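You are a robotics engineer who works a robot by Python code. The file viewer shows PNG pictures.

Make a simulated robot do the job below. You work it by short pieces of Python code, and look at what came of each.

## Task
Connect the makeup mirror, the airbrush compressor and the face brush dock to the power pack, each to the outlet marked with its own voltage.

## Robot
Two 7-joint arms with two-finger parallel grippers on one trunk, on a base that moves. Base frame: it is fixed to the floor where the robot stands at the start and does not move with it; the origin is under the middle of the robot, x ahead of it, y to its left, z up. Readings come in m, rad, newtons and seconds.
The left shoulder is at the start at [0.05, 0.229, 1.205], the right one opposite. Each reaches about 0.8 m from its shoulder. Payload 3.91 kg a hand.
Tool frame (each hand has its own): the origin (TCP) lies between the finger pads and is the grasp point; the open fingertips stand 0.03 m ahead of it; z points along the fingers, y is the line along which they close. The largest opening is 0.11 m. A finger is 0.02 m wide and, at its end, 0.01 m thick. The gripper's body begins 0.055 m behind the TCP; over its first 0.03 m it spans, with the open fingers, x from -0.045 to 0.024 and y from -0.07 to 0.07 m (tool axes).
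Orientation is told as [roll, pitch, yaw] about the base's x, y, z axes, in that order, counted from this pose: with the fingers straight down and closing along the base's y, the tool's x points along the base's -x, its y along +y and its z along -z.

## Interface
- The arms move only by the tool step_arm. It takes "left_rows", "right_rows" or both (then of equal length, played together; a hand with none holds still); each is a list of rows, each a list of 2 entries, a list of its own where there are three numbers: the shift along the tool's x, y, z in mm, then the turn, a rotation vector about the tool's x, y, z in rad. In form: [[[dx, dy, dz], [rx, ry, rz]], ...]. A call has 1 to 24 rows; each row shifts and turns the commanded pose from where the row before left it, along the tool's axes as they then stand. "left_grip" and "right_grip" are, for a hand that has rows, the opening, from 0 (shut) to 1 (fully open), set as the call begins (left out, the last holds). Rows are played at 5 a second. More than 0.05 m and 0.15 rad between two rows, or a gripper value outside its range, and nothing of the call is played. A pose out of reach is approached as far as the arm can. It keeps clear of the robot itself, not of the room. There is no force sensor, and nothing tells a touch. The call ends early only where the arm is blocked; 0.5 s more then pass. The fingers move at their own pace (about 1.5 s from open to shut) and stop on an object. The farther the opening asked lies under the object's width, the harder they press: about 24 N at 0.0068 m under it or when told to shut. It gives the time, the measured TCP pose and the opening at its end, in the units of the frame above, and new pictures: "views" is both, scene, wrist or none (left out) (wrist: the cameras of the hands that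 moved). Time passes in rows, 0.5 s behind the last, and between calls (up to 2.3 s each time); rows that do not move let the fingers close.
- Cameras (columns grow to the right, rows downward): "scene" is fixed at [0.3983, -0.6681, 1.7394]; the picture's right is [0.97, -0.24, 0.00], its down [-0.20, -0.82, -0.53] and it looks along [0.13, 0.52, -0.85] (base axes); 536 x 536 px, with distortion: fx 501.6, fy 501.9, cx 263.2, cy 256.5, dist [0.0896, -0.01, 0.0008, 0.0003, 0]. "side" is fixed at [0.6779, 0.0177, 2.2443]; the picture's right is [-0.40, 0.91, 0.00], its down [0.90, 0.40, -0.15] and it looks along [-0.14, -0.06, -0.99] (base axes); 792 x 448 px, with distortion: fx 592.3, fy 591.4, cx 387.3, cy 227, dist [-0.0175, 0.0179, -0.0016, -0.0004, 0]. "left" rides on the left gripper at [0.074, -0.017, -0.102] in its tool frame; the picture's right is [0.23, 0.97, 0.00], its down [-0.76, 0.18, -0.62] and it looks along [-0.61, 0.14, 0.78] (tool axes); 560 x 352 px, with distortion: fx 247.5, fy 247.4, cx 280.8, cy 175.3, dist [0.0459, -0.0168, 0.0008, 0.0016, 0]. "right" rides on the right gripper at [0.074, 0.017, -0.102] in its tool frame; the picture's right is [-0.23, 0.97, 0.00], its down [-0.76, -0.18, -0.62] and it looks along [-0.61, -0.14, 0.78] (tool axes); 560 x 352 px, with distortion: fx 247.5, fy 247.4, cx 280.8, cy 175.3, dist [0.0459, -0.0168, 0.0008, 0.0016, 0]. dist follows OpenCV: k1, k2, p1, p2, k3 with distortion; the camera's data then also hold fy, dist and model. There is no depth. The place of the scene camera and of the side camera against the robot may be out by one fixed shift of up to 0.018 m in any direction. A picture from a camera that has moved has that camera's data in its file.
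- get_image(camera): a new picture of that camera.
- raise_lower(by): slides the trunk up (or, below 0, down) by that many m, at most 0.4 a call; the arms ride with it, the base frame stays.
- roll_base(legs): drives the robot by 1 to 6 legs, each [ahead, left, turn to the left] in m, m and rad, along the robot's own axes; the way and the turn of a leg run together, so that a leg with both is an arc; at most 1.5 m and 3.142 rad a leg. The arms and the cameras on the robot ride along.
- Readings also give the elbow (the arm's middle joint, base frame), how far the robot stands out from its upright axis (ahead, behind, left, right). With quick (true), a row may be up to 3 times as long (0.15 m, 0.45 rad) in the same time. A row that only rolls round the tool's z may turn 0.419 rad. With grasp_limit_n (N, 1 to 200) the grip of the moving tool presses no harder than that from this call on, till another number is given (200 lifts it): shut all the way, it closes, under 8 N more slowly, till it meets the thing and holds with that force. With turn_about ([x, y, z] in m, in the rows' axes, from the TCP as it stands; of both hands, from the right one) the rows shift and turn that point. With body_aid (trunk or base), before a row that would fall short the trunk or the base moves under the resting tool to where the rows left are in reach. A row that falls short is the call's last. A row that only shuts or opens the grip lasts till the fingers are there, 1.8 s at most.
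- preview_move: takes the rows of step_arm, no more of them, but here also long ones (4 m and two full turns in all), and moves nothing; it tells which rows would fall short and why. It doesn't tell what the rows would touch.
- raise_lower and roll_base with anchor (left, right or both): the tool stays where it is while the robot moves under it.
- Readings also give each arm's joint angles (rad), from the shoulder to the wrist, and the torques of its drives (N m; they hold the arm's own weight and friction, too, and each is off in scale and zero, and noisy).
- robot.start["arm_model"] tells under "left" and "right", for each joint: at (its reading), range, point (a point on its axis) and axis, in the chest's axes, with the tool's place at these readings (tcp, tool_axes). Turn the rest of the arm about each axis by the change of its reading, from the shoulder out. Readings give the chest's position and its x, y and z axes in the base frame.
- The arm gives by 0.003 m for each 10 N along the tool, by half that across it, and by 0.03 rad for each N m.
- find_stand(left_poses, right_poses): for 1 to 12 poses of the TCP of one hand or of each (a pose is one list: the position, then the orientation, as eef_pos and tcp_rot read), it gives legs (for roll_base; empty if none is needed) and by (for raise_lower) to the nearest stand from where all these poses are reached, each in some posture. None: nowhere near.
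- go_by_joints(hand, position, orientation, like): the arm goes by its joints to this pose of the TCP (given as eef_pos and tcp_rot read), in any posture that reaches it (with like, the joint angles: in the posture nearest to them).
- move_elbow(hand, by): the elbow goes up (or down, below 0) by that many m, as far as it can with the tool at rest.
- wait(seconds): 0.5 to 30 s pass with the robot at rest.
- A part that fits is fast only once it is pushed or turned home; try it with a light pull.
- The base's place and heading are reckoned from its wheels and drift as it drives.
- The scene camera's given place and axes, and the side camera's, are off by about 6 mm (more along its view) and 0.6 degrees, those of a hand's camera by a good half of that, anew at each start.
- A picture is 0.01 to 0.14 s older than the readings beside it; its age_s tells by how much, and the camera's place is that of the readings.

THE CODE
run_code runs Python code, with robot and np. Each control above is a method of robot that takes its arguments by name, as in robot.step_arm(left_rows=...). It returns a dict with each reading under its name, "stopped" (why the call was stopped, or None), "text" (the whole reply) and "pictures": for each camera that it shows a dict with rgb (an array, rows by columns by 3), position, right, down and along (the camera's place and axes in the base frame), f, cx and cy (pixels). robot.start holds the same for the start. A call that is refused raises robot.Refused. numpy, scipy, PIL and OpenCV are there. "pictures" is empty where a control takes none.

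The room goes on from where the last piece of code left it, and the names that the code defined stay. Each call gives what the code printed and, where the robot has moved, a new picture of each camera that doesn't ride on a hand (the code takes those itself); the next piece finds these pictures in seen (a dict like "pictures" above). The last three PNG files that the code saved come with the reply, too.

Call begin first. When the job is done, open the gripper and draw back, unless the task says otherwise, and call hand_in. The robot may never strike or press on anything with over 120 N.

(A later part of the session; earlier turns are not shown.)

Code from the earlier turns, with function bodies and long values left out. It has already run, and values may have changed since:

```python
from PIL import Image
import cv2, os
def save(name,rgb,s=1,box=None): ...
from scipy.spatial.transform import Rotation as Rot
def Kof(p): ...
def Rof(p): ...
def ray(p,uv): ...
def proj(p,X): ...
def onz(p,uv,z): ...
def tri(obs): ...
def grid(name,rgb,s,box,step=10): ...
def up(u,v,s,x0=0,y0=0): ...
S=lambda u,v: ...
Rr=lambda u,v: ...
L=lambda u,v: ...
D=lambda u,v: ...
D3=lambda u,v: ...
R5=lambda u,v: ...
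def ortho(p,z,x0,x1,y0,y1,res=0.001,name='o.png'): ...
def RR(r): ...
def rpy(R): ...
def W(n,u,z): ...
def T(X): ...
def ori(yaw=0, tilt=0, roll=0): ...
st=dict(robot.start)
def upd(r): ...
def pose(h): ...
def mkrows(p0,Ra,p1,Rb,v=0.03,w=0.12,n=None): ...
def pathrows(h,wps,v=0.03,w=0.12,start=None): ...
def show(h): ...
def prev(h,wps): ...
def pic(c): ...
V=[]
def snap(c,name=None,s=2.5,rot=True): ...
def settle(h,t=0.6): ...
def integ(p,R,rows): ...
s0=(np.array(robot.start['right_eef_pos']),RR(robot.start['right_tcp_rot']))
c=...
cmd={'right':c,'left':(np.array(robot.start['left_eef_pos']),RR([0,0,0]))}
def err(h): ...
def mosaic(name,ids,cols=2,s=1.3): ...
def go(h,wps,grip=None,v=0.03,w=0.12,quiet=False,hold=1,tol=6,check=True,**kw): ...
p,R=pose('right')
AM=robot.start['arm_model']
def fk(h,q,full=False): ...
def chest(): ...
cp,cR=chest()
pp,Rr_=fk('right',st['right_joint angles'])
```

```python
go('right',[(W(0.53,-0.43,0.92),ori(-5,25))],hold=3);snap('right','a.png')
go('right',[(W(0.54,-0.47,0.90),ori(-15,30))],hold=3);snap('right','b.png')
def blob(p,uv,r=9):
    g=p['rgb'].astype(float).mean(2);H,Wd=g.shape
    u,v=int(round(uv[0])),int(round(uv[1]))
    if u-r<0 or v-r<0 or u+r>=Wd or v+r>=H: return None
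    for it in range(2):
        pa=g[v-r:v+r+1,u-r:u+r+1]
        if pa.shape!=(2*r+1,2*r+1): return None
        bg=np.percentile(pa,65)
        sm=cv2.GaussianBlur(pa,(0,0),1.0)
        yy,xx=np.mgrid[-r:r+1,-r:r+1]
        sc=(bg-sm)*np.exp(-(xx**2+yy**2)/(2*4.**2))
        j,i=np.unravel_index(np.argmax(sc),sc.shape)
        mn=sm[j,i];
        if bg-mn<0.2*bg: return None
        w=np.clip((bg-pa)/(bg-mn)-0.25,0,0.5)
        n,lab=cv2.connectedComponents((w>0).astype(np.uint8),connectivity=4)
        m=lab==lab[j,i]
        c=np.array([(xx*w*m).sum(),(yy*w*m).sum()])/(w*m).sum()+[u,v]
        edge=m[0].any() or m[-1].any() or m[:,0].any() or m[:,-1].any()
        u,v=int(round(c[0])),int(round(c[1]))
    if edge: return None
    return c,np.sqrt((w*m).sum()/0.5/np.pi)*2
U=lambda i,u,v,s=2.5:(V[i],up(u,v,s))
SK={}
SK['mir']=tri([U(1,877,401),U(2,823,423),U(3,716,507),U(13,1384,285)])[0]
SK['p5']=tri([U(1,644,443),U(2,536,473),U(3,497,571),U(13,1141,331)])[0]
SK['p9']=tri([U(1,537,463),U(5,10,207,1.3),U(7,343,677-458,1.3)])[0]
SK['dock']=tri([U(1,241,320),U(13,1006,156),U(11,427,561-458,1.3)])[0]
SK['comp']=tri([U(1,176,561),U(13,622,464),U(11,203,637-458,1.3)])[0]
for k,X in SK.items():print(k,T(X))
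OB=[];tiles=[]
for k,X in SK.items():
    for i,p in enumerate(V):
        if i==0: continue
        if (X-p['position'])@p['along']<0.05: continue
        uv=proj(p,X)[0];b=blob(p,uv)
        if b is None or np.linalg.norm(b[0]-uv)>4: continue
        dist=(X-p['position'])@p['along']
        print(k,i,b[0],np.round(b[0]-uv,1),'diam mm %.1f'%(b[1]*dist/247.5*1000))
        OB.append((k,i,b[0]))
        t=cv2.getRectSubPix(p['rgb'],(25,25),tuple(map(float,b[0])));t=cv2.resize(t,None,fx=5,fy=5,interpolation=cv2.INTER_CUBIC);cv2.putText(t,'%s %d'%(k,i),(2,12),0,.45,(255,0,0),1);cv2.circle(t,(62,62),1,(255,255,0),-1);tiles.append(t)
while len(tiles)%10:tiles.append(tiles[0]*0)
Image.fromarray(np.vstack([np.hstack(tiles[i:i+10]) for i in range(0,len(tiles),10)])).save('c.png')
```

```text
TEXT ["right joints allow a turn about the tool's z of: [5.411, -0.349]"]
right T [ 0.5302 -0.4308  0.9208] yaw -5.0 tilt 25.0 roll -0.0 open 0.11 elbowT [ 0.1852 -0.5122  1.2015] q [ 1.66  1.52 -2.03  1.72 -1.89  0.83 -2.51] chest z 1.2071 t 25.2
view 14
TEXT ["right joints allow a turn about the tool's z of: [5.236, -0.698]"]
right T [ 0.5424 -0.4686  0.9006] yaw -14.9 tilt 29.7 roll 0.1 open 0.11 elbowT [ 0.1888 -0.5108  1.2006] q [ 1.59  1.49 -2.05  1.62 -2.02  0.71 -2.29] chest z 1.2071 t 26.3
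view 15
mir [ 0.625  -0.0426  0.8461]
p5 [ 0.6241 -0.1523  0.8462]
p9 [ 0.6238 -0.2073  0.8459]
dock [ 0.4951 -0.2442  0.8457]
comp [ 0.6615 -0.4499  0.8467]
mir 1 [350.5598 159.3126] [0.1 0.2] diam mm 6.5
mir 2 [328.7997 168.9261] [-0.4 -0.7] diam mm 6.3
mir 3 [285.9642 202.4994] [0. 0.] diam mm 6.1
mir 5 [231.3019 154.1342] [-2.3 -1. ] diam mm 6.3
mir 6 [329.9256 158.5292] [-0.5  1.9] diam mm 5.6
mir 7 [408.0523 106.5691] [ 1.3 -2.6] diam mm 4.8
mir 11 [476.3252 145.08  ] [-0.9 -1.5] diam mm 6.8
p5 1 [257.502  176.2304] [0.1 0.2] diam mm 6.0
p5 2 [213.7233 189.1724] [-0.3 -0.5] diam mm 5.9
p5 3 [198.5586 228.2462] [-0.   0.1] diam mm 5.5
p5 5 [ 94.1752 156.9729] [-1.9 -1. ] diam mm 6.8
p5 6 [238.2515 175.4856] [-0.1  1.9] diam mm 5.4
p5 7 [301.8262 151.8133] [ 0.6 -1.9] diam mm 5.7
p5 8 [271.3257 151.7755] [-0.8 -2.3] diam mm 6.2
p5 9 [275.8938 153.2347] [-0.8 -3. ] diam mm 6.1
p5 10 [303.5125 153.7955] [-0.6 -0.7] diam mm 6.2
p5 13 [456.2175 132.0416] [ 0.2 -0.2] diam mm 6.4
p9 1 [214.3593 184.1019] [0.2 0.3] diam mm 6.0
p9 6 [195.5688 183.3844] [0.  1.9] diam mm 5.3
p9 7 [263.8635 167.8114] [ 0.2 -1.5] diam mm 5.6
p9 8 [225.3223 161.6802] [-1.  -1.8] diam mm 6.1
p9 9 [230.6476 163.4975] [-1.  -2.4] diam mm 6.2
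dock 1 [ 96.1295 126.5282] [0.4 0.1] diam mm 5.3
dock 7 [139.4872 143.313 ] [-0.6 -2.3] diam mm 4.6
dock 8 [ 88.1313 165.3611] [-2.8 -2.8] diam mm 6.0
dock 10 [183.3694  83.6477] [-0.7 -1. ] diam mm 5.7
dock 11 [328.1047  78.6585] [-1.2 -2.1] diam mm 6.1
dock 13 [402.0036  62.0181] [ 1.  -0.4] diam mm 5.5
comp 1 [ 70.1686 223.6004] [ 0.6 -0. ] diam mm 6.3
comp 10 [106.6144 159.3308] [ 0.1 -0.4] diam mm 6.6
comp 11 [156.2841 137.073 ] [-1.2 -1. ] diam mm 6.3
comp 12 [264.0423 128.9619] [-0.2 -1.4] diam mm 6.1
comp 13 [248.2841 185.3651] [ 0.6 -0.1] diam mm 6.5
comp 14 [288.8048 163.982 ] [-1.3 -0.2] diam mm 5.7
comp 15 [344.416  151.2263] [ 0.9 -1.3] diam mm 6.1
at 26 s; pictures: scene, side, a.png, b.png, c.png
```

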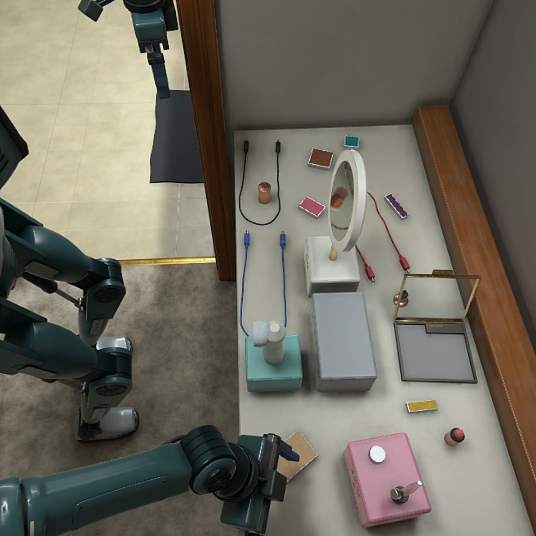

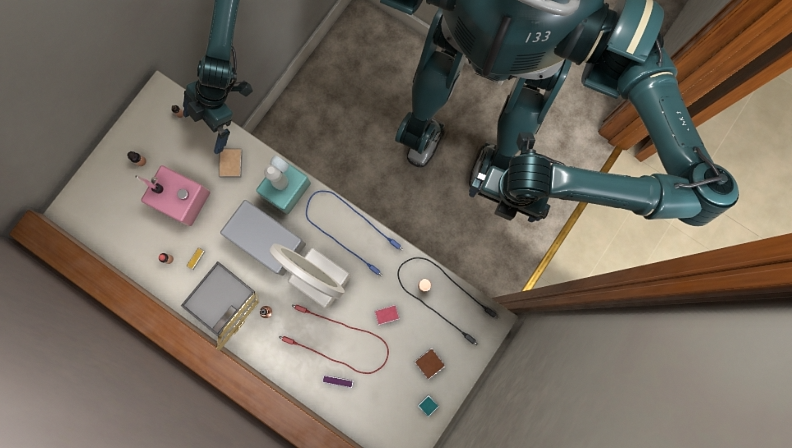

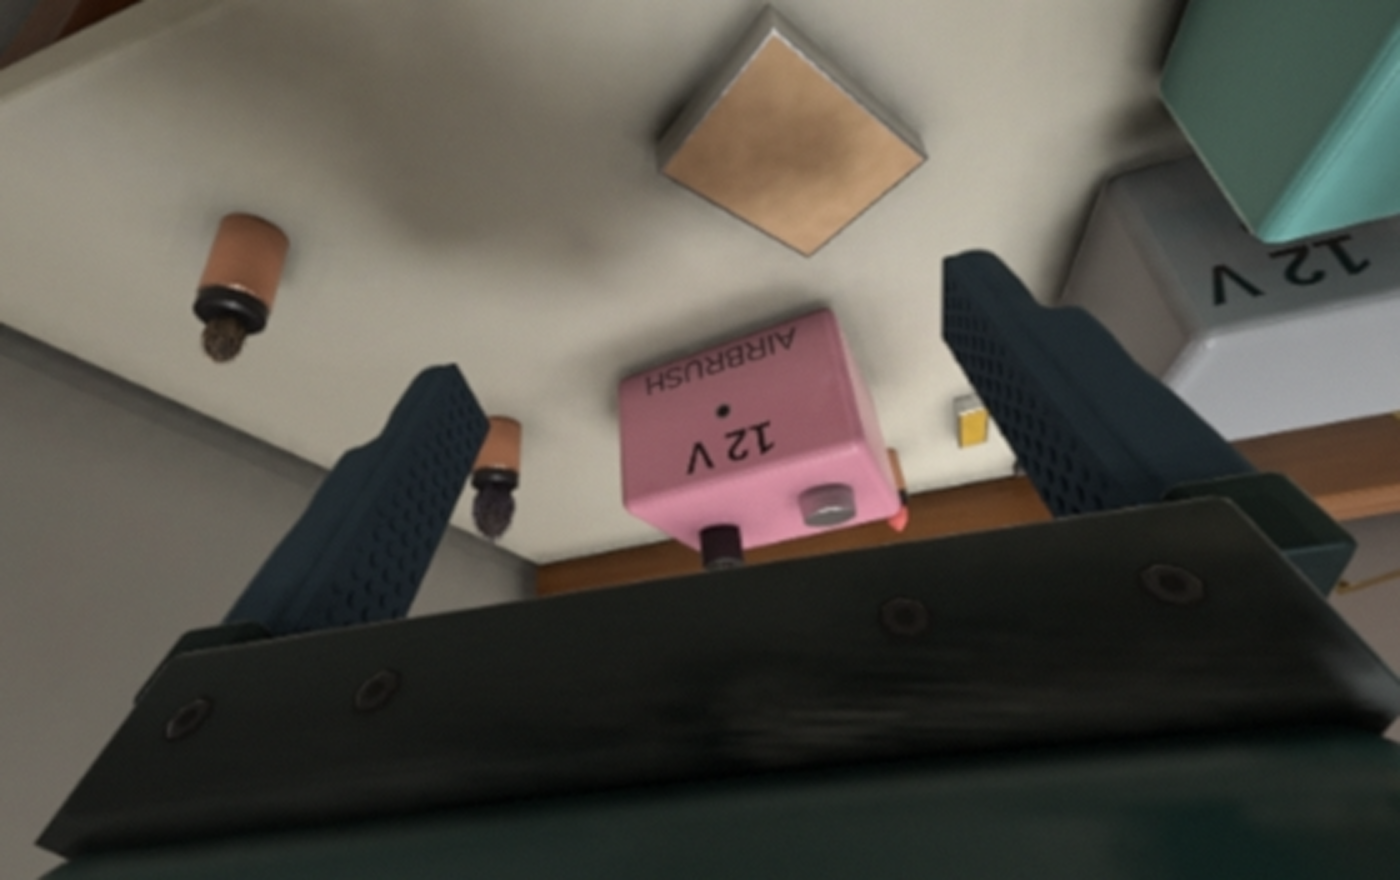

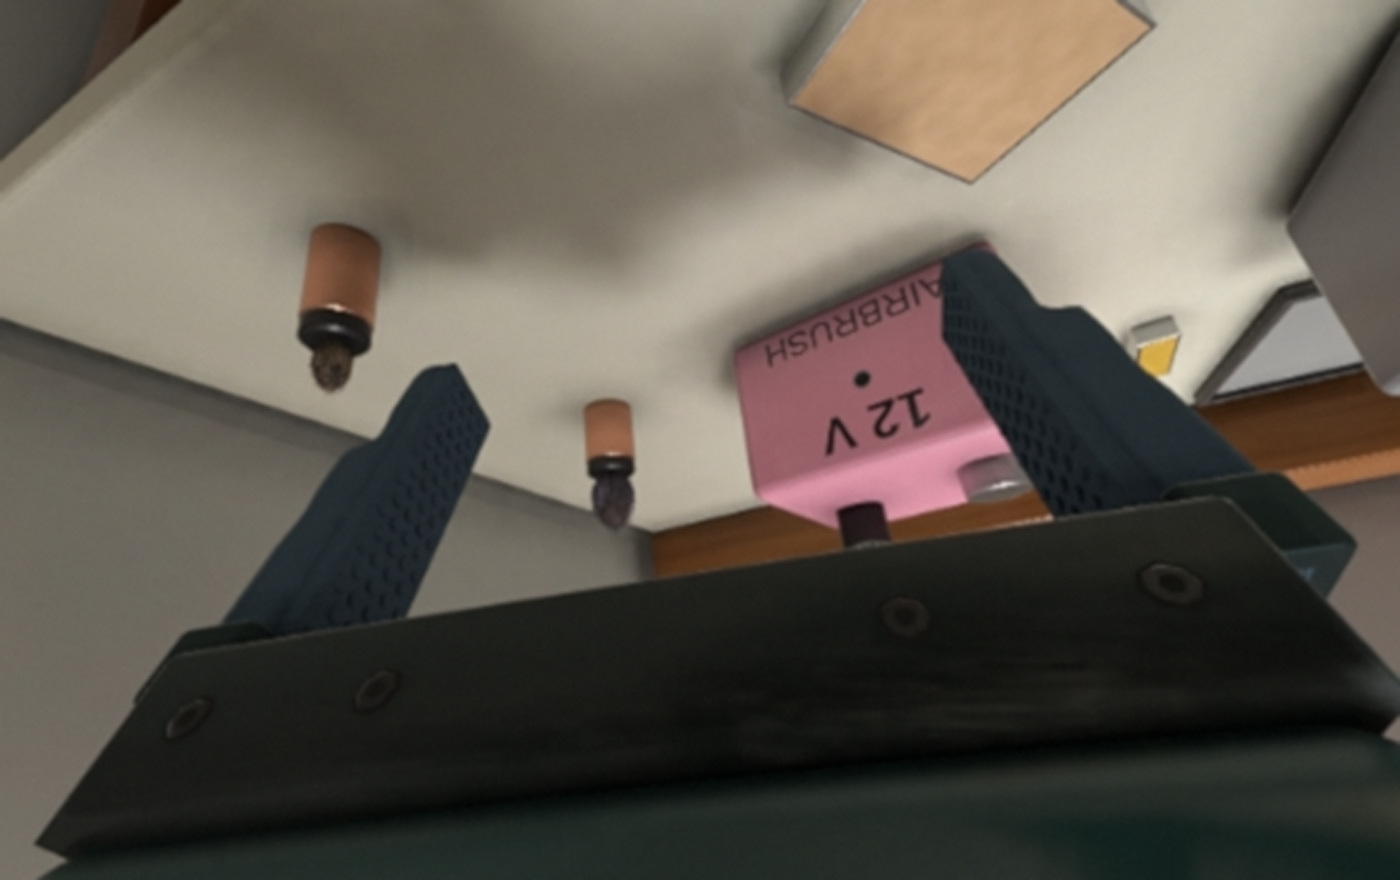

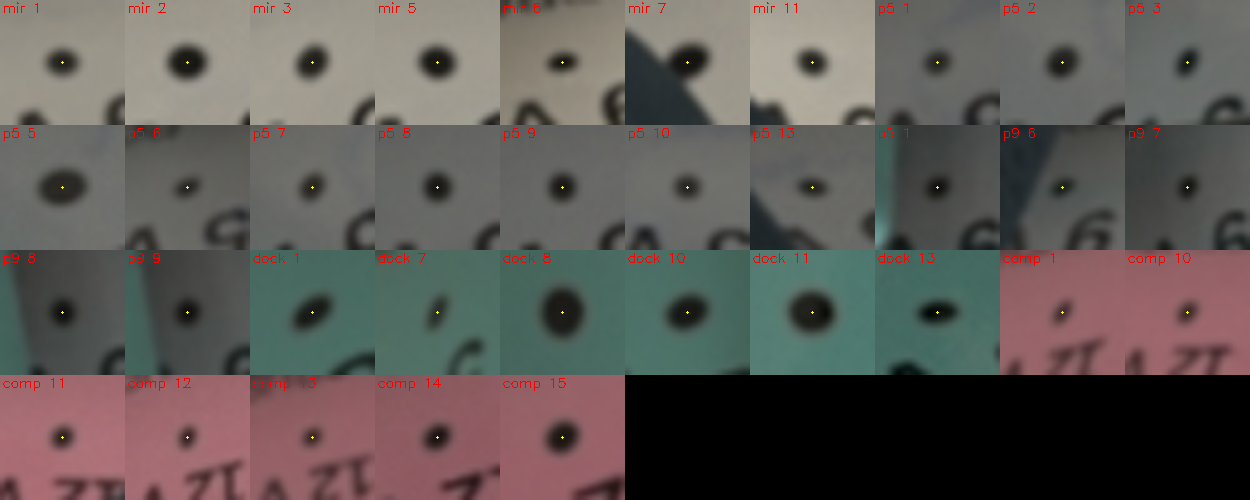

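```python
from scipy.optimize import least_squares
OB=[o for o in OB if not(o[0]=='mir' and o[1]==7)]
CAL={'right':np.zeros(6),'left':np.zeros(6)}
def cor(p,c=None,d=None):
    if p.get('cam') not in CAL: return p
    c=CAL[p['cam']] if c is None else c
    Rc=Rof(p).T
    q=dict(p);q['position']=np.array(p['position'])+Rc@c[:3];Rn=Rc@Rot.from_rotvec(c[3:]).as_matrix()
    if d is not None:
        q['position']=q['position']+d[:3];Rn=Rot.from_rotvec(d[3:]).as_matrix()@Rn
    q['right'],q['down'],q['along']=Rn.T;q['cam']='done'
    return q
def bundle(OB,SK,hands=('right',),verbose=True):
    keys=sorted({o[0] for o in OB});ids=sorted({o[1] for o in OB});nh=len(hands)*6
    def unpack(x):
        C=dict(CAL);C.update({h:x[6*j:6*j+6] for j,h in enumerate(hands)})
        return C,{k:x[nh+3*j:nh+3+3*j] for j,k in enumerate(keys)},{i:x[nh+3*len(keys)+6*j:][:6] for j,i in enumerate(ids)}
    def f(x):
        C,X,Dd=unpack(x);cs={i:cor(V[i],C[V[i]['cam']],Dd[i]) for i in ids}
        r=[(proj(cs[i],X[k])[0]-uv)/0.2 for k,i,uv in OB]
        r+=[C[h]/np.array([.003]*3+[.006]*3) for h in hands]
        r+=[Dd[i]/np.array([.0003]*3+[.001]*3) for i in ids]
        return np.concatenate(r)
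    x0=np.concatenate([CAL[h] for h in hands]+[SK[k] for k in keys]+[np.zeros(6*len(ids))])
    s=least_squares(f,x0,x_scale=1e-3,loss='soft_l1',f_scale=2)
    C,X,Dd=unpack(s.x);sd=np.sqrt(np.diag(np.linalg.inv(s.jac.T@s.jac)))
    if verbose:
        print('cost',s.cost,len(OB))
        for j,h in enumerate(hands):print(h,C[h]*1000,'sd',sd[6*j:6*j+6]*1000)
        for j,k in enumerate(keys):print(k,T(X[k]),sd[nh+3*j:nh+3+3*j]*1000)
        for i in ids:print(i,np.round(Dd[i]*1000,1),[(k,np.round(proj(cor(V[i],C[V[i]['cam']]),X[k])[0]-uv,1).tolist()) for k,ii,uv in OB if ii==i])
    return C,X
C,X=bundle(OB,SK)
for i in [1,2,5,13]:
    p=V[i];tp,tR=p['tcp'];print(tR.T@(p['position']-tp),(tR.T@Rof(p).T).ravel())
```

```text
cost 20.890380345019338 34
right [ 3.6166 -2.0677  4.8109 -0.7545 -2.5698  0.7497] sd [0.7748 0.8473 0.493  2.166  1.7155 0.9034]
comp [ 0.665  -0.448   0.8428] [0.952  0.7835 0.8065]
dock [ 0.4986 -0.2417  0.842 ] [0.5489 0.6876 0.7094]
mir [ 0.6295 -0.0406  0.8419] [0.5994 0.7117 0.7517]
p5 [ 0.6287 -0.1505  0.8419] [0.54   0.6985 0.6925]
p9 [ 0.6283 -0.2057  0.8419] [0.6124 0.813  0.7142]
1 [-0.2 -0.3 -0.2 -0.5  1.2 -0.5] [('mir', [-0.6, -0.5]), ('p5', [-0.6, -0.4]), ('p9', [-0.6, -0.4]), ('dock', [-1.0, -0.4]), ('comp', [-0.5, -0.2])]
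2 [-0.1 -0.2 -0.1  0.1  0.3 -0.5] [('mir', [-0.4, -0.2]), ('p5', [-0.3, -0.3])]
3 [ 0.2  0.2 -0.2  0.7  0.2  0.9] [('mir', [0.5, -0.4]), ('p5', [0.7, -0.5])]
5 [-0.  -0.2  0.2 -0.3 -0.4 -0.5] [('mir', [-0.3, 0.4]), ('p5', [-0.5, 0.4])]
6 [-0.1  0.2 -0.   0.5  0.4  0.1] [('mir', [0.4, -0.3]), ('p5', [0.2, -0.3]), ('p9', [0.0, -0.3])]
7 [ 0.1 -0.   0.3 -0.6 -0.4  0.3] [('p5', [0.1, 0.4]), ('p9', [0.3, 0.4]), ('dock', [0.1, 0.6])]
8 [ 0.  -0.  -0.2  0.4  0.3 -0.2] [('p5', [-0.2, -0.3]), ('p9', [-0.1, -0.3]), ('dock', [-0.1, -0.5])]
9 [ 0.  -0.1  0.3 -0.3 -0.7 -0.3] [('p5', [-0.1, 0.6]), ('p9', [-0.0, 0.4])]
10 [ 0.1  0.2  0.2 -0.  -0.3 -0.1] [('p5', [0.3, 0.2]), ('dock', [0.3, 0.4]), ('comp', [-0.1, 0.1])]
11 [ 0.1  0.3  0.   0.3 -0.3  1. ] [('mir', [0.6, 0.2]), ('dock', [0.7, 0.2]), ('comp', [0.7, 0.2])]
12 [ 0.2  0.2  0.   0.1 -0.3  0.9] [('comp', [0.5, 0.1])]
13 [-0.2 -0.4  0.  -0.7 -0.  -1.2] [('p5', [-0.8, 0.3]), ('dock', [-1.0, 0.1]), ('comp', [-0.7, 0.2])]
14 [ 0.1  0.4 -0.1  0.6  0.   1.1] [('comp', [0.9, -0.3])]
15 [-0.1 -0.3 -0.1 -0.3  0.3 -0.9] [('comp', [-0.8, 0.0])]
[ 0.0736  0.0181 -0.1016] [-0.2282 -0.7612 -0.607   0.9736 -0.1783 -0.1423  0.0002 -0.6235  0.7818]
[ 0.0739  0.0172 -0.1016] [-0.2264 -0.7612 -0.6076  0.974  -0.1775 -0.1406 -0.0008 -0.6237  0.7817]
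[ 0.0721  0.0182 -0.101 ] [-0.2274 -0.7628 -0.6053  0.9738 -0.1779 -0.1415  0.0002 -0.6216  0.7832]
[ 0.0737  0.0196 -0.1008] [-0.2271 -0.7607 -0.608   0.9739 -0.1785 -0.1404 -0.0018 -0.624   0.7814]
at 26 s; pictures: none, as the robot has not moved
```

```python
CAL.update(C);SK.update(X)
def crops(name,items,half=(45,30),s=7,cols=2):
    ims=[]
    for i,c in items:
        p=V[i]
        uv=proj(cor(p),c)[0] if len(c)==3 else np.array(c)
        x0=int(np.clip(round(uv[0])-half[0],0,p['rgb'].shape[1]-2*half[0]));y0=int(np.clip(round(uv[1])-half[1],0,p['rgb'].shape[0]-2*half[1]))
        im=cv2.resize(np.ascontiguousarray(p['rgb'][y0:y0+2*half[1],x0:x0+2*half[0]]),None,fx=s,fy=s,interpolation=cv2.INTER_CUBIC)
        im=(255*(im/255.)**0.75).astype(np.uint8)
        ims.append(im);CR[(name,len(ims)-1)]=(i,x0,y0,s,(len(ims)-1)%cols*2*half[0]*s,(len(ims)-1)//cols*2*half[1]*s)
        cv2.putText(im,'%d:v%d'%(len(ims)-1,i),(5,18),0,.6,(255,255,0),2)
    while len(ims)%cols: ims.append(ims[0]*0)
    Image.fromarray(np.vstack([np.hstack(ims[i:i+cols]) for i in range(0,len(ims),cols)])).save(name)
CR={}
def cp_(name,j,u,v):
    i,x0,y0,s,ox,oy=CR[(name,j)];return cor(V[i]),up(u-ox,v-oy,s,x0,y0)
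bf=np.array([0.589,-0.056,0.803]);bn=np.array([0.508,-0.038,0.803])
crops('a.png',[(2,bf),(4,bf),(5,bf),(8,bf),(6,bf),(1,bf)])
crops('b.png',[(4,bn),(5,bn),(3,bn),(1,bn)])
```

```text
at 26 s; pictures: a.png, b.png
```

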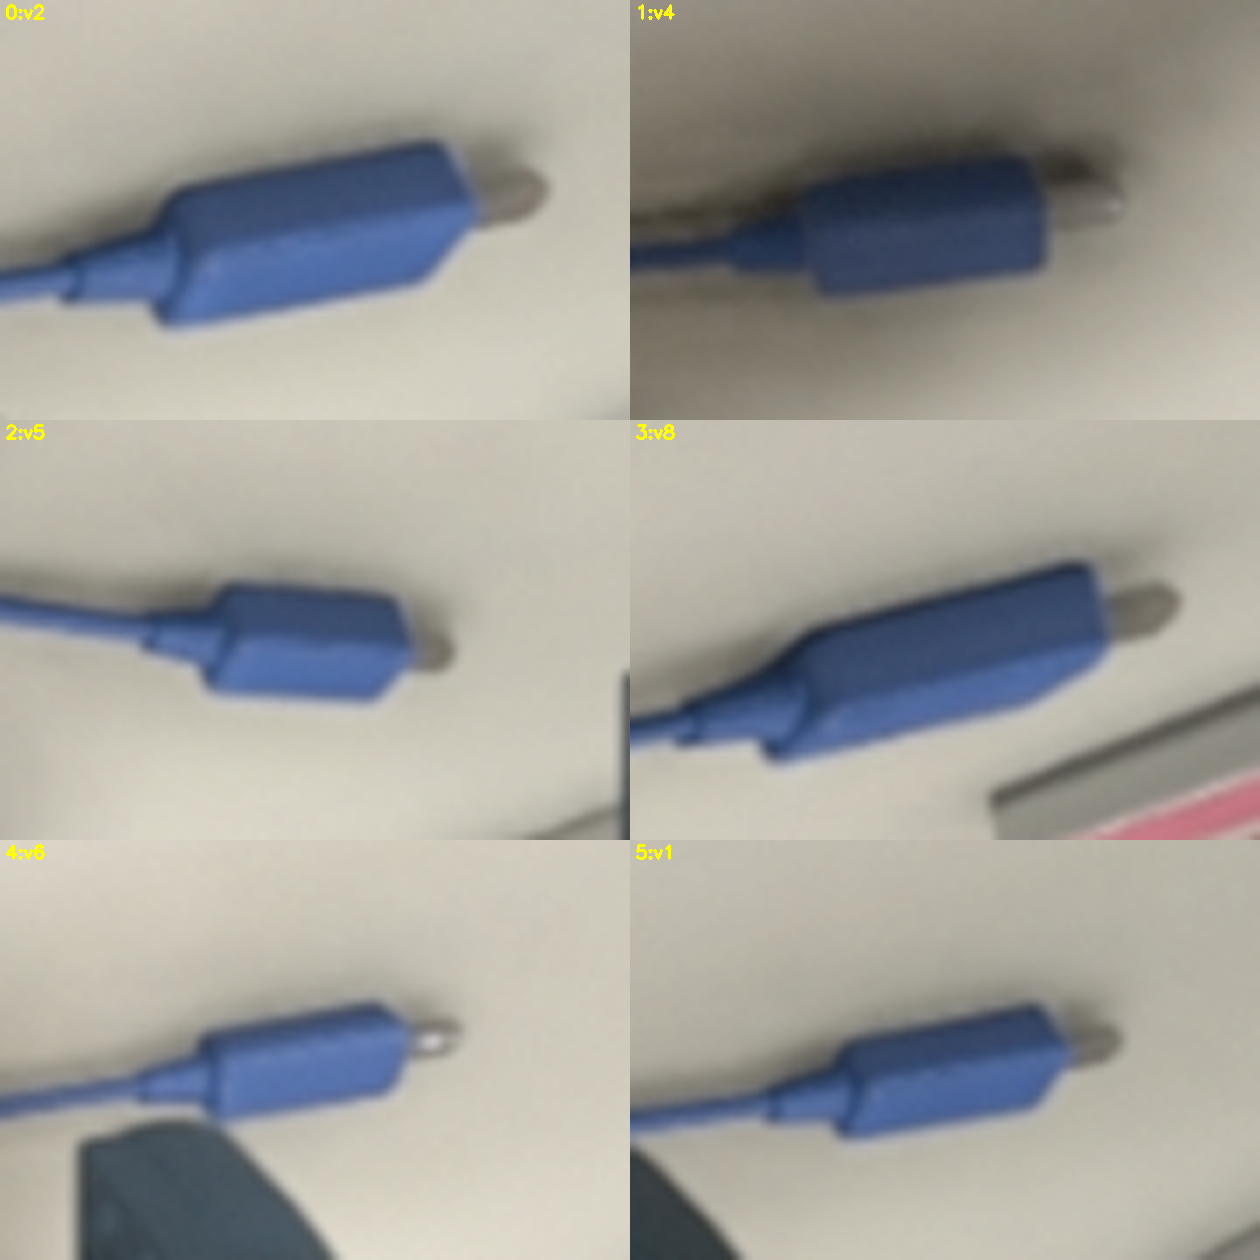

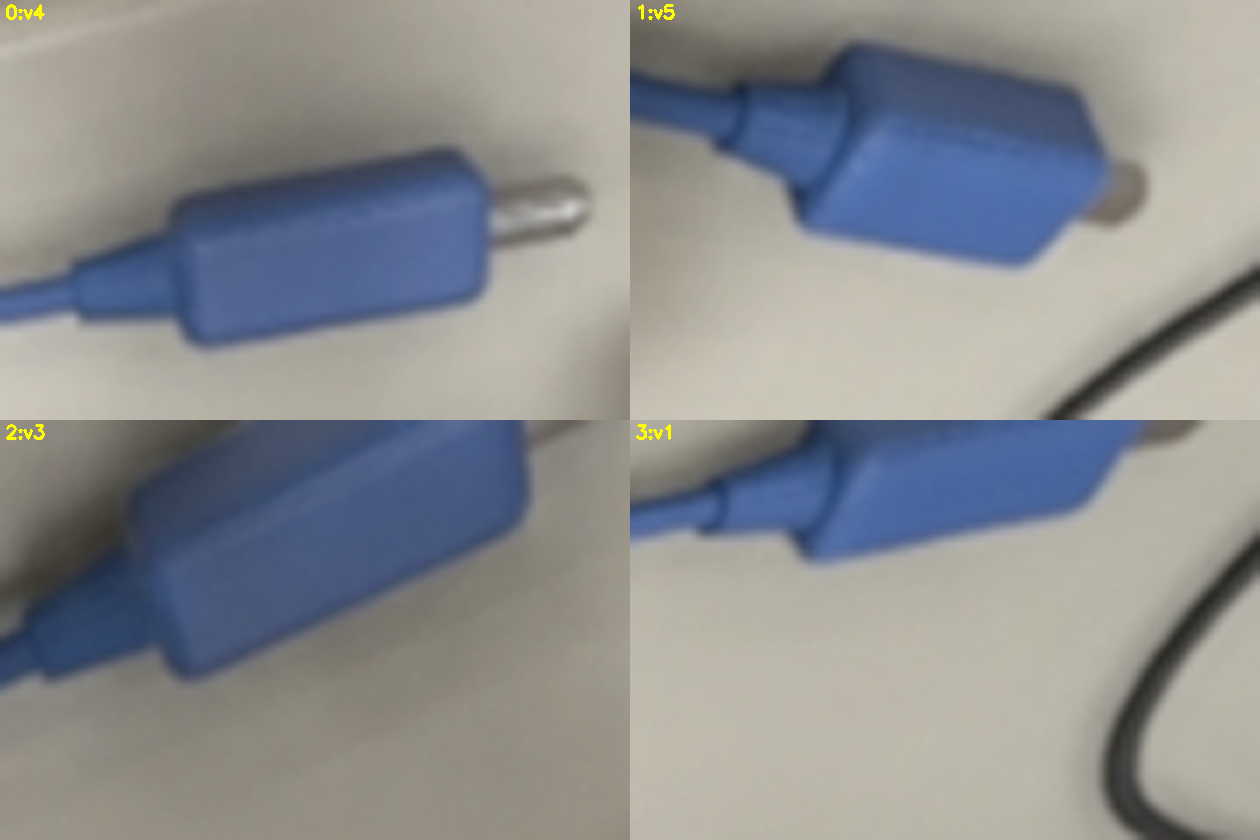

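```python
a=lambda j,u,v:cp_('a.png',j,u,v)
for k,o in {'pin sphere ctr':[a(0,521,192),a(1,1100,202),a(2,432,651),a(3,1155,604),a(4,441,1037),a(5,1100,1043)],
 'cone end':[a(0,72,282),a(1,733,252),a(2,152,634),a(3,690,726),a(4,143,1089),a(5,776,1107)],
 'top near front':[a(0,472,200),a(2,408,650),a(3,1104,635),a(5,1065,1048)],
 'top far front':[a(0,428,278),a(1,1042,266),a(2,376,698),a(4,392,1091),a(5,1036,1105)],
 'top far rear':[a(0,168,323),a(1,822,295),a(2,214,692),a(3,775,761),a(4,218,1120),a(5,846,1136)],
 'bot near front':[a(0,440,143),a(1,1025,157),a(2,395,598),a(3,1088,564),a(4,382,1004),a(5,1042,1004)]}.items():
    X,e=tri(o);print(k,T(X),e)
b=lambda j,u,v:cp_('b.png',j,u,v)
for k,o in {'pin':[b(0,560,205),b(1,1112,191)],'cone':[b(0,76,292),b(1,730,116),b(2,35,650),b(3,712,508)]}.items():
    X,e=tri(o);print(k,T(X),e)
# box corners
for k,o in {'dock bottom FL':[(cor(V[1]),up(380,212,2.5)),(cor(V[13]),up(1079,79,2.5)),(cor(V[11]),up(497,502-458,1.3))],
 'dock bottom FR':[(cor(V[1]),up(168,260,2.5)),(cor(V[13]),up(873,128,2.5)),(cor(V[11]),up(359,497-458,1.3))],
 'dock top FR':[(cor(V[1]),up(113,415,2.5)),(cor(V[13]),up(918,238,2.5)),(cor(V[11]),up(352,607-458,1.3))],
 'dock top FL':[(cor(V[1]),up(347,374,2.5)),(cor(V[13]),up(1152,180,2.5))],
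 'dock bot BL':[(cor(V[2]),up(363,376,2.5)),(cor(V[1]),up(516,356,2.5)),(cor(V[4]),up(188,578,2.5))],
 'mir bottom FR':[(cor(V[1]),up(756,361,2.5)),(cor(V[2]),up(677,366,2.5)),(cor(V[3]),up(610,466,2.5))],
 'mir bottom FL':[(cor(V[3]),up(831,394,2.5)),(cor(V[5]),up(365,158,1.3)),(cor(V[7]),up(607,515-458,1.3))],
 'comp bot FL':[(cor(V[13]),up(699,398,2.5)),(cor(V[14]),up(829,309,2.5)),(cor(V[15]),up(989,240,2.5))],
 'comp bot FR':[(cor(V[13]),up(553,437,2.5)),(cor(V[14]),up(621,380,2.5)),(cor(V[15]),up(737,351,2.5))],
 'pack top FL':[(cor(V[2]),up(607,561,2.5)),(cor(V[1]),up(708,499,2.5)),(cor(V[13]),up(1232,375,2.5))],
 'pack top FR':[(cor(V[14]),up(1208,339,2.5)),(cor(V[13]),up(888,434,2.5))],
 'beige top corners a':[(cor(V[14]),up(926,156,2.5)),(cor(V[13]),up(738,317,2.5)),(cor(V[15]),up(1154,26,2.5))],
 'beige top corners b':[(cor(V[14]),up(807,255,2.5)),(cor(V[13]),up(676,366,2.5)),(cor(V[15]),up(972,183,2.5))],
 'beige top corners c':[(cor(V[14]),up(661,173,2.5)),(cor(V[13]),up(578,316,2.5)),(cor(V[15]),up(791,104,2.5))],
 'beige top corners d':[(cor(V[14]),up(773,27,2.5)),(cor(V[13]),up(637,255,2.5))],
 }.items():
    X,e=tri(o);print(k,T(X),e)
```

```text
pin sphere ctr [0.5892 0.0724 0.8058] [array([-1.1,  0.2]), array([0. , 0.5]), array([0.4, 0.6]), array([-0.9,  0.3]), array([ 1. , -0.8]), array([-0.5, -0.6])]
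cone end [0.5863 0.0292 0.8067] [array([ 0. , -0.1]), array([-0. ,  0.8]), array([-0.4,  0.6]), array([ 0.4, -0.1]), array([ 0.8, -0.5]), array([-0.8, -0.7])]
top near front [0.5851 0.0656 0.8087] [array([-0.3,  0.5]), array([0.1, 0.6]), array([ 0.3, -0.3]), array([-0.3, -0.6])]
top far front [0.5936 0.0644 0.8105] [array([-0.7, -0. ]), array([0. , 0.7]), array([-0.3,  0.6]), array([ 1. , -0.7]), array([-0.4, -0.7])]
top far rear [0.5915 0.0389 0.8111] [array([0. , 0.4]), array([0.2, 0.6]), array([-0.7,  0.1]), array([ 0.1, -0.2]), array([ 0.6, -0.8]), array([-0.3, -0.2])]
bot near front [0.5843 0.0649 0.8013] [array([-0.2, -0. ]), array([-0.2,  0.6]), array([0.2, 0.6]), array([ 0.2, -0.5]), array([ 0.6, -0.5]), array([-0.6, -0.3])]
pin [0.5097 0.078  0.8048] [array([-0.1,  0.1]), array([ 0.1, -0.1])]
cone [0.5063 0.0342 0.8071] [array([-0.6,  0.3]), array([0.2, 1.4]), array([ 0.5, -0.5]), array([-0.3, -1. ])]
dock bottom FL [ 0.5022 -0.2022  0.8038] [array([-0.4, -1.6]), array([-1.5,  0.3]), array([0.9, 2.3])]
dock bottom FR [ 0.5001 -0.2814  0.805 ] [array([-0.7, -1.2]), array([-0.4,  0.6]), array([0.5, 1. ])]
dock top FR [ 0.5014 -0.2802  0.8693] [array([-0.2,  1.8]), array([-1.5, -0.7]), array([ 2.1, -0.5])]
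dock top FL [ 0.5012 -0.2022  0.8699] [array([-0.5, -1.1]), array([0.1, 1.1])]
dock bot BL [ 0.5934 -0.1991  0.8055] [array([ 0. , -1.8]), array([0.3, 0.7]), array([-0.9,  0.8])]
mir bottom FR [ 0.6306 -0.0912  0.8075] [array([-0.1, -0.9]), array([-0. ,  0.4]), array([0.3, 0.6])]
mir bottom FL [0.6299 0.0125 0.8078] [array([-0.1, -1.1]), array([-0.6,  2.1]), array([ 0. , -1.6])]
comp bot FL [ 0.6645 -0.3924  0.8037] [array([-0.3,  0.4]), array([ 1.5, -0.8]), array([-1.3,  0.4])]
comp bot FR [ 0.6665 -0.4967  0.8115] [array([-0.4,  0.6]), array([ 0.9, -0.7]), array([-0.4, -0.2])]
pack top FL [ 0.6295 -0.1233  0.8778] [array([ 0.2, -2.1]), array([-0.7,  0.8]), array([1. , 0.6])]
pack top FR [ 0.6321 -0.286   0.8755] [array([ 0. , -1.3]), array([0. , 0.8])]
beige top corners a [ 0.5894 -0.3536  0.81  ] [array([ 1.6, -0.6]), array([-0.2,  0.8]), array([-2., -1.])]
beige top corners b [ 0.6185 -0.3969  0.8109] [array([ 1.7, -0.3]), array([-0.4,  0.6]), array([-1.5, -0.6])]
beige top corners c [ 0.5644 -0.437   0.8078] [array([ 1.5, -0.8]), array([-0.2,  0.4]), array([-1.5,  0.2])]
beige top corners d [ 0.535  -0.3945  0.8048] [array([0.3, 0.3]), array([-0.2, -0.1])]
at 26 s; pictures: none, as the robot has not moved
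```

```python
def ik(h,p,R,q0,wq=0.02):
    cp,cR=chest();pc=cR.T@(np.array(p)-cp);Rc=cR.T@R;rg=np.array(AM[h]['range'])
    q0=np.clip(np.array(q0,float),rg[:,0]+.02,rg[:,1]-.02)
    def f(q):
        a,B=fk(h,q);return np.r_[(a-pc)*10,Rot.from_matrix(B.T@Rc).as_rotvec()*2,(q-q0)*wq]
    s=least_squares(f,q0,bounds=(rg[:,0]+.01,rg[:,1]-.01))
    return s.x,np.linalg.norm(s.fun[:6])
def armpts(h,q):
    cp,cR=chest();a,B,pts,ax=fk(h,q,True);return T(cp+pts[3]@cR.T),T(cp+pts[5]@cR.T),T(cp+a@cR.T)
def tcp_for(X,R,off=(0,0,0.024)): return np.array(X)-R@np.array(off)
tests={'dock grip':(W(.525,-.242,.84),ori(0,65)),'pack grip':(W(.677,-.21,.87),ori(90,10)),'blue':(W(.587,.04,.83),ori(90,25)),'black':(W(.6,.33,.83),ori(90,25)),
'comp':(W(.64,-.45,.865),ori(0,25)),'p12':(W(.64,-.25,.865),ori(0,25)),'mir':(W(.6,-.04,.865),ori(0,25)),'dockS':(W(.46,-.285,.865),ori(0,25))}
for k,(p,R) in tests.items():
    for q0 in ([1.3,.85,-1.6,1.9,-2.2,1.3,-1.8],[1.3,.85,-1.6,1.9,0.9,-1.3,1.3]):
        q,e=ik('right',p,R,q0);print(k,np.round(q,2),'%.3f'%e,armpts('right',q)[0])
for q in ([1.7,1.2,-1.8,1.9,-2.0,0.35,-2.0],[1.6,1.4,-1.6,2.1,-2.0,0.35,-2.0],[1.5,1.5,-1.5,2.0,-2.0,0.35,-2.0],[1.5,1.7,-1.5,2.0,-2.0,0.35,-2.0]):
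    print(q,armpts('right',q),np.degrees(rpy(fk('right',q)[1])))
```

```text
dock grip [ 1.64  0.7  -2.56  1.9  -2.85  1.21 -0.87] 0.758 [ 0.3688 -0.356   1.2074]
dock grip [ 0.89  1.11 -1.78  1.9  -0.47 -1.05  2.07] 0.001 [ 0.2577 -0.4575  1.107 ]
pack grip [ 1.73  0.65 -2.56  1.43 -2.11  0.34 -2.99] 1.226 [ 0.3743 -0.3424  1.2311]
pack grip [ 1.24  0.43 -1.23  0.44  1.44 -1.35 -1.43] 0.004 [ 0.3841 -0.2745  1.1194]
blue [ 1.67  0.2  -2.56  1.38 -1.7   0.14 -2.99] 0.662 [ 0.4025 -0.2073  1.2202]
blue [ 1.08  0.3  -1.3   0.93  1.47 -1.08 -0.89] 0.001 [ 0.3693 -0.2369  1.0684]
black [ 1.37 -0.37 -2.33  0.64 -1.57  0.36 -2.99] 1.177 [ 0.3386 -0.0385  1.1375]
black [ 1.19 -0.39 -1.56  0.27  1.63 -0.72 -0.82] 0.878 [ 0.3208 -0.0319  1.1025]
comp [ 1.21  1.13 -1.61  1.05 -1.59  0.74 -2.99] 0.022 [ 0.281  -0.4551  1.1527]
comp [ 1.07  1.12 -1.38  1.03  1.47 -0.8   0.12] 0.001 [ 0.2762 -0.4548  1.1372]
p12 [ 1.22  0.92 -1.59  1.37 -2.06  0.92 -2.32] 0.000 [ 0.3245 -0.4085  1.1371]
p12 [ 1.21  0.92 -1.57  1.36  1.08 -0.92  0.82] 0.000 [ 0.324  -0.4086  1.1357]
mir [ 1.24  0.5  -1.62  1.4  -2.26  1.16 -1.87] 0.000 [ 0.3784 -0.2936  1.1157]
mir [ 1.23  0.5  -1.6   1.4   0.88 -1.17  1.26] 0.000 [ 0.3775 -0.2938  1.1132]
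dockS [ 1.15  1.39 -1.73  2.09 -2.4   0.93 -1.92] 0.000 [ 0.2158 -0.4974  1.173 ]
dockS [ 1.15  1.39 -1.72  2.09  0.74 -0.93  1.22] 0.000 [ 0.2158 -0.4974  1.1728]
[1.7, 1.2, -1.8, 1.9, -2.0, 0.35, -2.0] (array([ 0.2725, -0.4671,  1.2194]), array([ 0.4774, -0.2499,  1.1843]), array([ 0.607 , -0.136 ,  1.1048])) [ 53.0028 -45.8843 -31.0494]
[1.6, 1.4, -1.6, 2.1, -2.0, 0.35, -2.0] (array([ 0.2197, -0.4978,  1.2086]), array([ 0.4246, -0.2778,  1.2079]), array([ 0.5584, -0.1567,  1.1483])) [ 62.3629 -47.3968 -37.5461]
[1.5, 1.5, -1.5, 2.0, -2.0, 0.35, -2.0] (array([ 0.1907, -0.5091,  1.2056]), array([ 0.4353, -0.3342,  1.2062]), array([ 0.5904, -0.2416,  1.1472])) [ 62.9357 -46.98   -49.4313]
[1.5, 1.7, -1.5, 2.0, -2.0, 0.35, -2.0] (array([ 0.1304, -0.5227,  1.21  ]), array([ 0.4047, -0.3998,  1.2092]), array([ 0.5752, -0.3406,  1.1496])) [ 62.2493 -47.642  -60.3575]
at 26 s; pictures: none, as the robot has not moved
```

```python
def fkw(h,q):
    cp,cR=chest();a,B=fk(h,q);return cp+cR@a,cR@B
qa=[1.65,1.6,-1.55,2.15,-2.0,0.35,-2.1]
pa,Ra=fkw('right',qa);print(armpts('right',qa))
go('right',[(W(0.50,-0.44,1.12),ori(-15,30))])
go('right',[(pa,Ra)],hold=2)
```

```text
(array([ 0.1608, -0.5174,  1.2084]), array([ 0.395 , -0.3308,  1.2349]), array([ 0.5503, -0.2299,  1.1926]))
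TEXT ["right joints allow a turn about the tool's z of: [5.411, -0.524]"]
right T [ 0.5027 -0.4381  1.1235] yaw -14.7 tilt 29.7 roll -0.0 open 0.11 elbowT [ 0.1436 -0.5225  1.1993] q [ 1.86  1.66 -1.56  1.9  -1.82  1.46 -2.46] chest z 1.2024 t 28.3
TEXT ["right joints allow a turn about the tool's z of: [5.061, -0.873]"]
right T [ 0.5536 -0.2313  1.1924] yaw -36.5 tilt 56.5 roll 66.1 open 0.11 elbowT [ 0.1662 -0.5181  1.2033] q [ 1.74  1.59 -1.62  2.13 -1.95  0.36 -2.15] chest z 1.2024 t 30.7
at 31 s; pictures: scene, side
```

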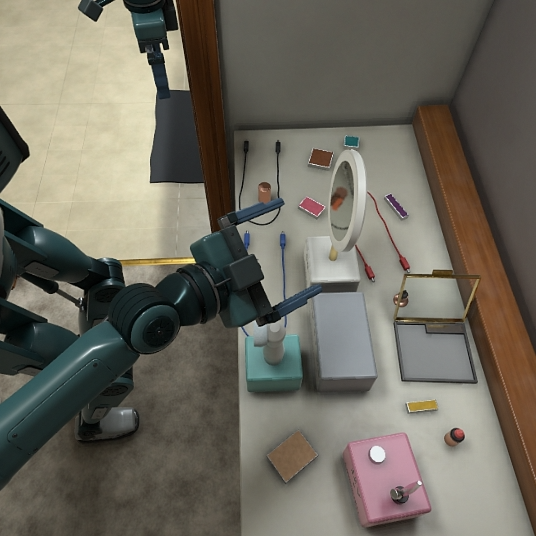

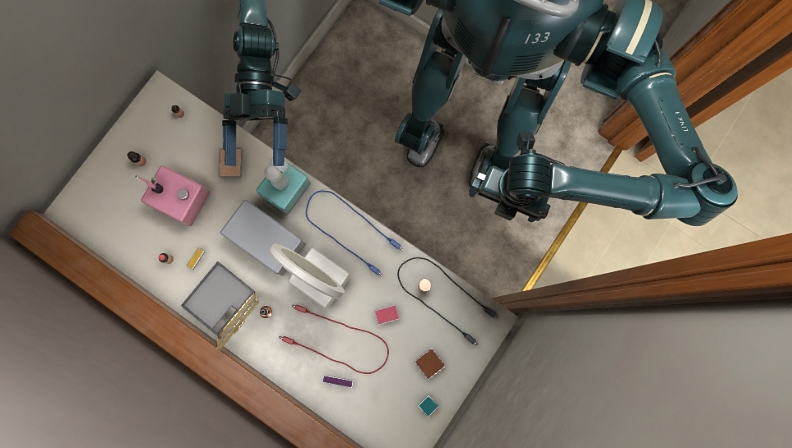

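```python
go('right',[(W(0.52,-0.29,1.2),None)],hold=2)
q=np.array(st['right_joint angles']);ql=q.copy();ql[4]+=np.pi;ql[5]*=-1;ql[6]+=np.pi
for s in np.linspace(0,1,7): print(armpts('right',q+(ql-q)*s)[2])
r=upd(robot.go_by_joints(hand='right',position=list(st['right_eef_pos']),orientation=list(st['right_tcp_rot']),like=[float(x) for x in ql]))
print(r['text']);upd(robot.wait(seconds=.5));cmd['right']=pose('right');show('right')
```

```text
TEXT ["right joints allow a turn about the tool's z of: [5.76, -0.175]"]
right T [ 0.5219 -0.2913  1.1981] yaw -36.5 tilt 56.5 roll 66.1 open 0.11 elbowT [ 0.102  -0.5255  1.1862] q [ 1.77  1.79 -1.58  2.13 -1.4   0.4  -2.71] chest z 1.1985 t 31.8
[ 0.5211 -0.2906  1.1989]
[ 0.5123 -0.2709  1.2334]
[ 0.5155 -0.2768  1.2641]
[ 0.5274 -0.2969  1.2743]
[ 0.5385 -0.314   1.2591]
[ 0.5386 -0.3134  1.2276]
[ 0.521  -0.2906  1.1989]
time_s: 36.4
left_eef_pos: [0.3965, 0.1301, 1.159]
left_tcp_rot: [0.001, 0.0, 0.002]
left_opening: 0.1099
left_joint angles: [1.925, 0.667, -1.496, 1.887, -1.21, 1.756, -1.874]
left_joint torques: [12.51, -0.98, 6.07, -1.05, 0.1, 0.08, 0.04]
left_elbow: [0.2918, 0.4015, 1.2845]
right_eef_pos: [0.4589, -0.3829, 1.1975]
right_tcp_rot: [1.159, -0.984, -0.83]
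right_opening: 0.11
right_joint angles: [1.604, 1.791, -1.442, 2.131, 1.782, -0.368, 0.415]
right_joint torques: [3.35, -0.63, 6.55, -0.9, 0.15, 1.07, -0.1]
right_elbow: [-0.0007, -0.5373, 1.1925]
trunk travel left (down, up): [-0.418, 0.085]
robot x, y, heading: [-0.003, -0.002, -0.003]
stands out: [0.504, 0.295, 0.465, 0.593]
chest position: [0.0001, 0.0002, 1.1949]
chest axes: [[1.0, 0.0, 0.0], [0.0, 1.0, 0.0], [0.0, 0.0, 1.0]]
right T [ 0.5223 -0.2905  1.1973] yaw -36.7 tilt 56.5 roll 66.3 open 0.11 elbowT [ 0.0995 -0.528   1.1925] q [ 1.6   1.79 -1.44  2.13  1.78 -0.37  0.41] chest z 1.1949 t 36.9
at 37 s; pictures: scene, side
```

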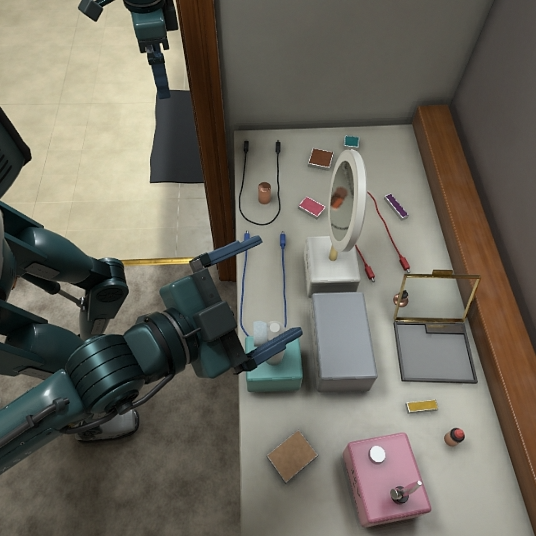

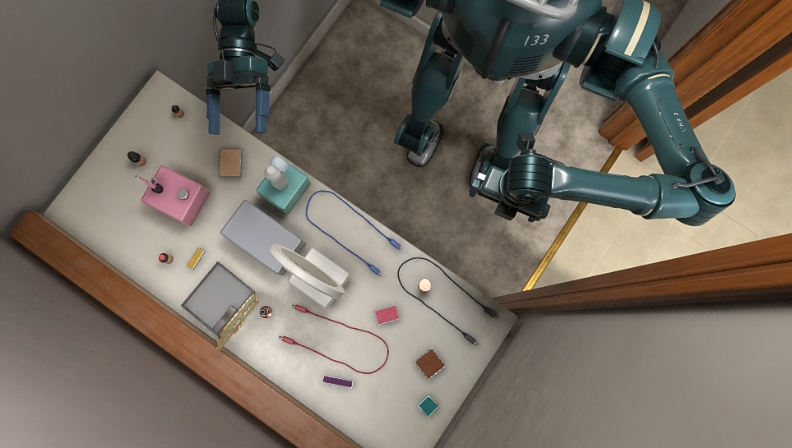

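```python
SKIP=('time_s','left_','right_','trunk travel','robot x','stands out','chest ','right joints allow','left joints allow')
def go(h,wps,grip=None,v=0.03,w=0.12,quiet=False,hold=1,tol=8,check=True,**kw):
    rows=pathrows(h,wps,v,w,start=cmd[h])+[[[0,0,0],[0,0,0]]]*hold
    for i in range(0,len(rows),24):
        ch=rows[i:i+24]
        if check:
            t=robot.preview_move(**{h+'_rows':ch})['text']
            if 'every row is in reach' not in t:
                print('PREVIEW:',t);raise RuntimeError('not in reach')
        a={h+'_rows':ch};a.update(kw)
        if grip is not None:a[h+'_grip']=grip
        r=upd(robot.step_arm(**a))
        cmd[h]=integ(*cmd[h],ch)
        e,er=err(h)
        extra=[l for l in r['text'].split('\n') if l.strip() and not l.startswith(SKIP)]
        if extra: print('TEXT',extra)
        if r['stopped'] or np.linalg.norm(e)>tol or np.linalg.norm(er)>2.5:
            print('STOPPED/DEV',r['stopped'],e,er);cmd[h]=pose(h);show(h);raise RuntimeError('deviation')
    if not quiet: show(h)
    return True
def tq(h): return np.array(st[h+'_joint torques'])
go('right',[(W(0.50,-0.27,1.10),ori(0,30))])
go('right',[(W(0.43,-0.26,0.98),ori(0,35))])
go('right',[(W(0.44,-0.242,0.88),ori(0,55)),(W(0.45,-0.242,0.865),ori(0,68))],hold=3)
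print(err('right'));snap('right','a.png')
```

```text
right T [ 0.4998 -0.2708  1.1029] yaw 0.2 tilt 30.1 roll -0.2 open 0.11 elbowT [ 0.2184 -0.5     1.2051] q [ 1.48  1.4  -1.26  2.16  1.26 -1.46  0.94] chest z 1.2061 t 39.2
right T [ 0.4294 -0.2611  0.9812] yaw -0.0 tilt 34.8 roll -0.3 open 0.11 elbowT [ 0.172  -0.5146  1.1973] q [ 1.16  1.55 -1.47  2.46  0.73 -1.17  1.3 ] chest z 1.2062 t 40.7
right T [ 0.4483 -0.2408  0.8672] yaw 0.4 tilt 68.0 roll -0.5 open 0.11 elbowT [ 0.2257 -0.4776  1.115 ] q [ 0.77  1.23 -1.79  2.15 -0.63 -1.25  2.08] chest z 1.2058 t 42.6
(array([-1.7159,  1.1896,  2.2   ]), array([-0.1935,  0.0465, -0.0413]))
view 16
at 43 s; pictures: scene, side, a.png
```

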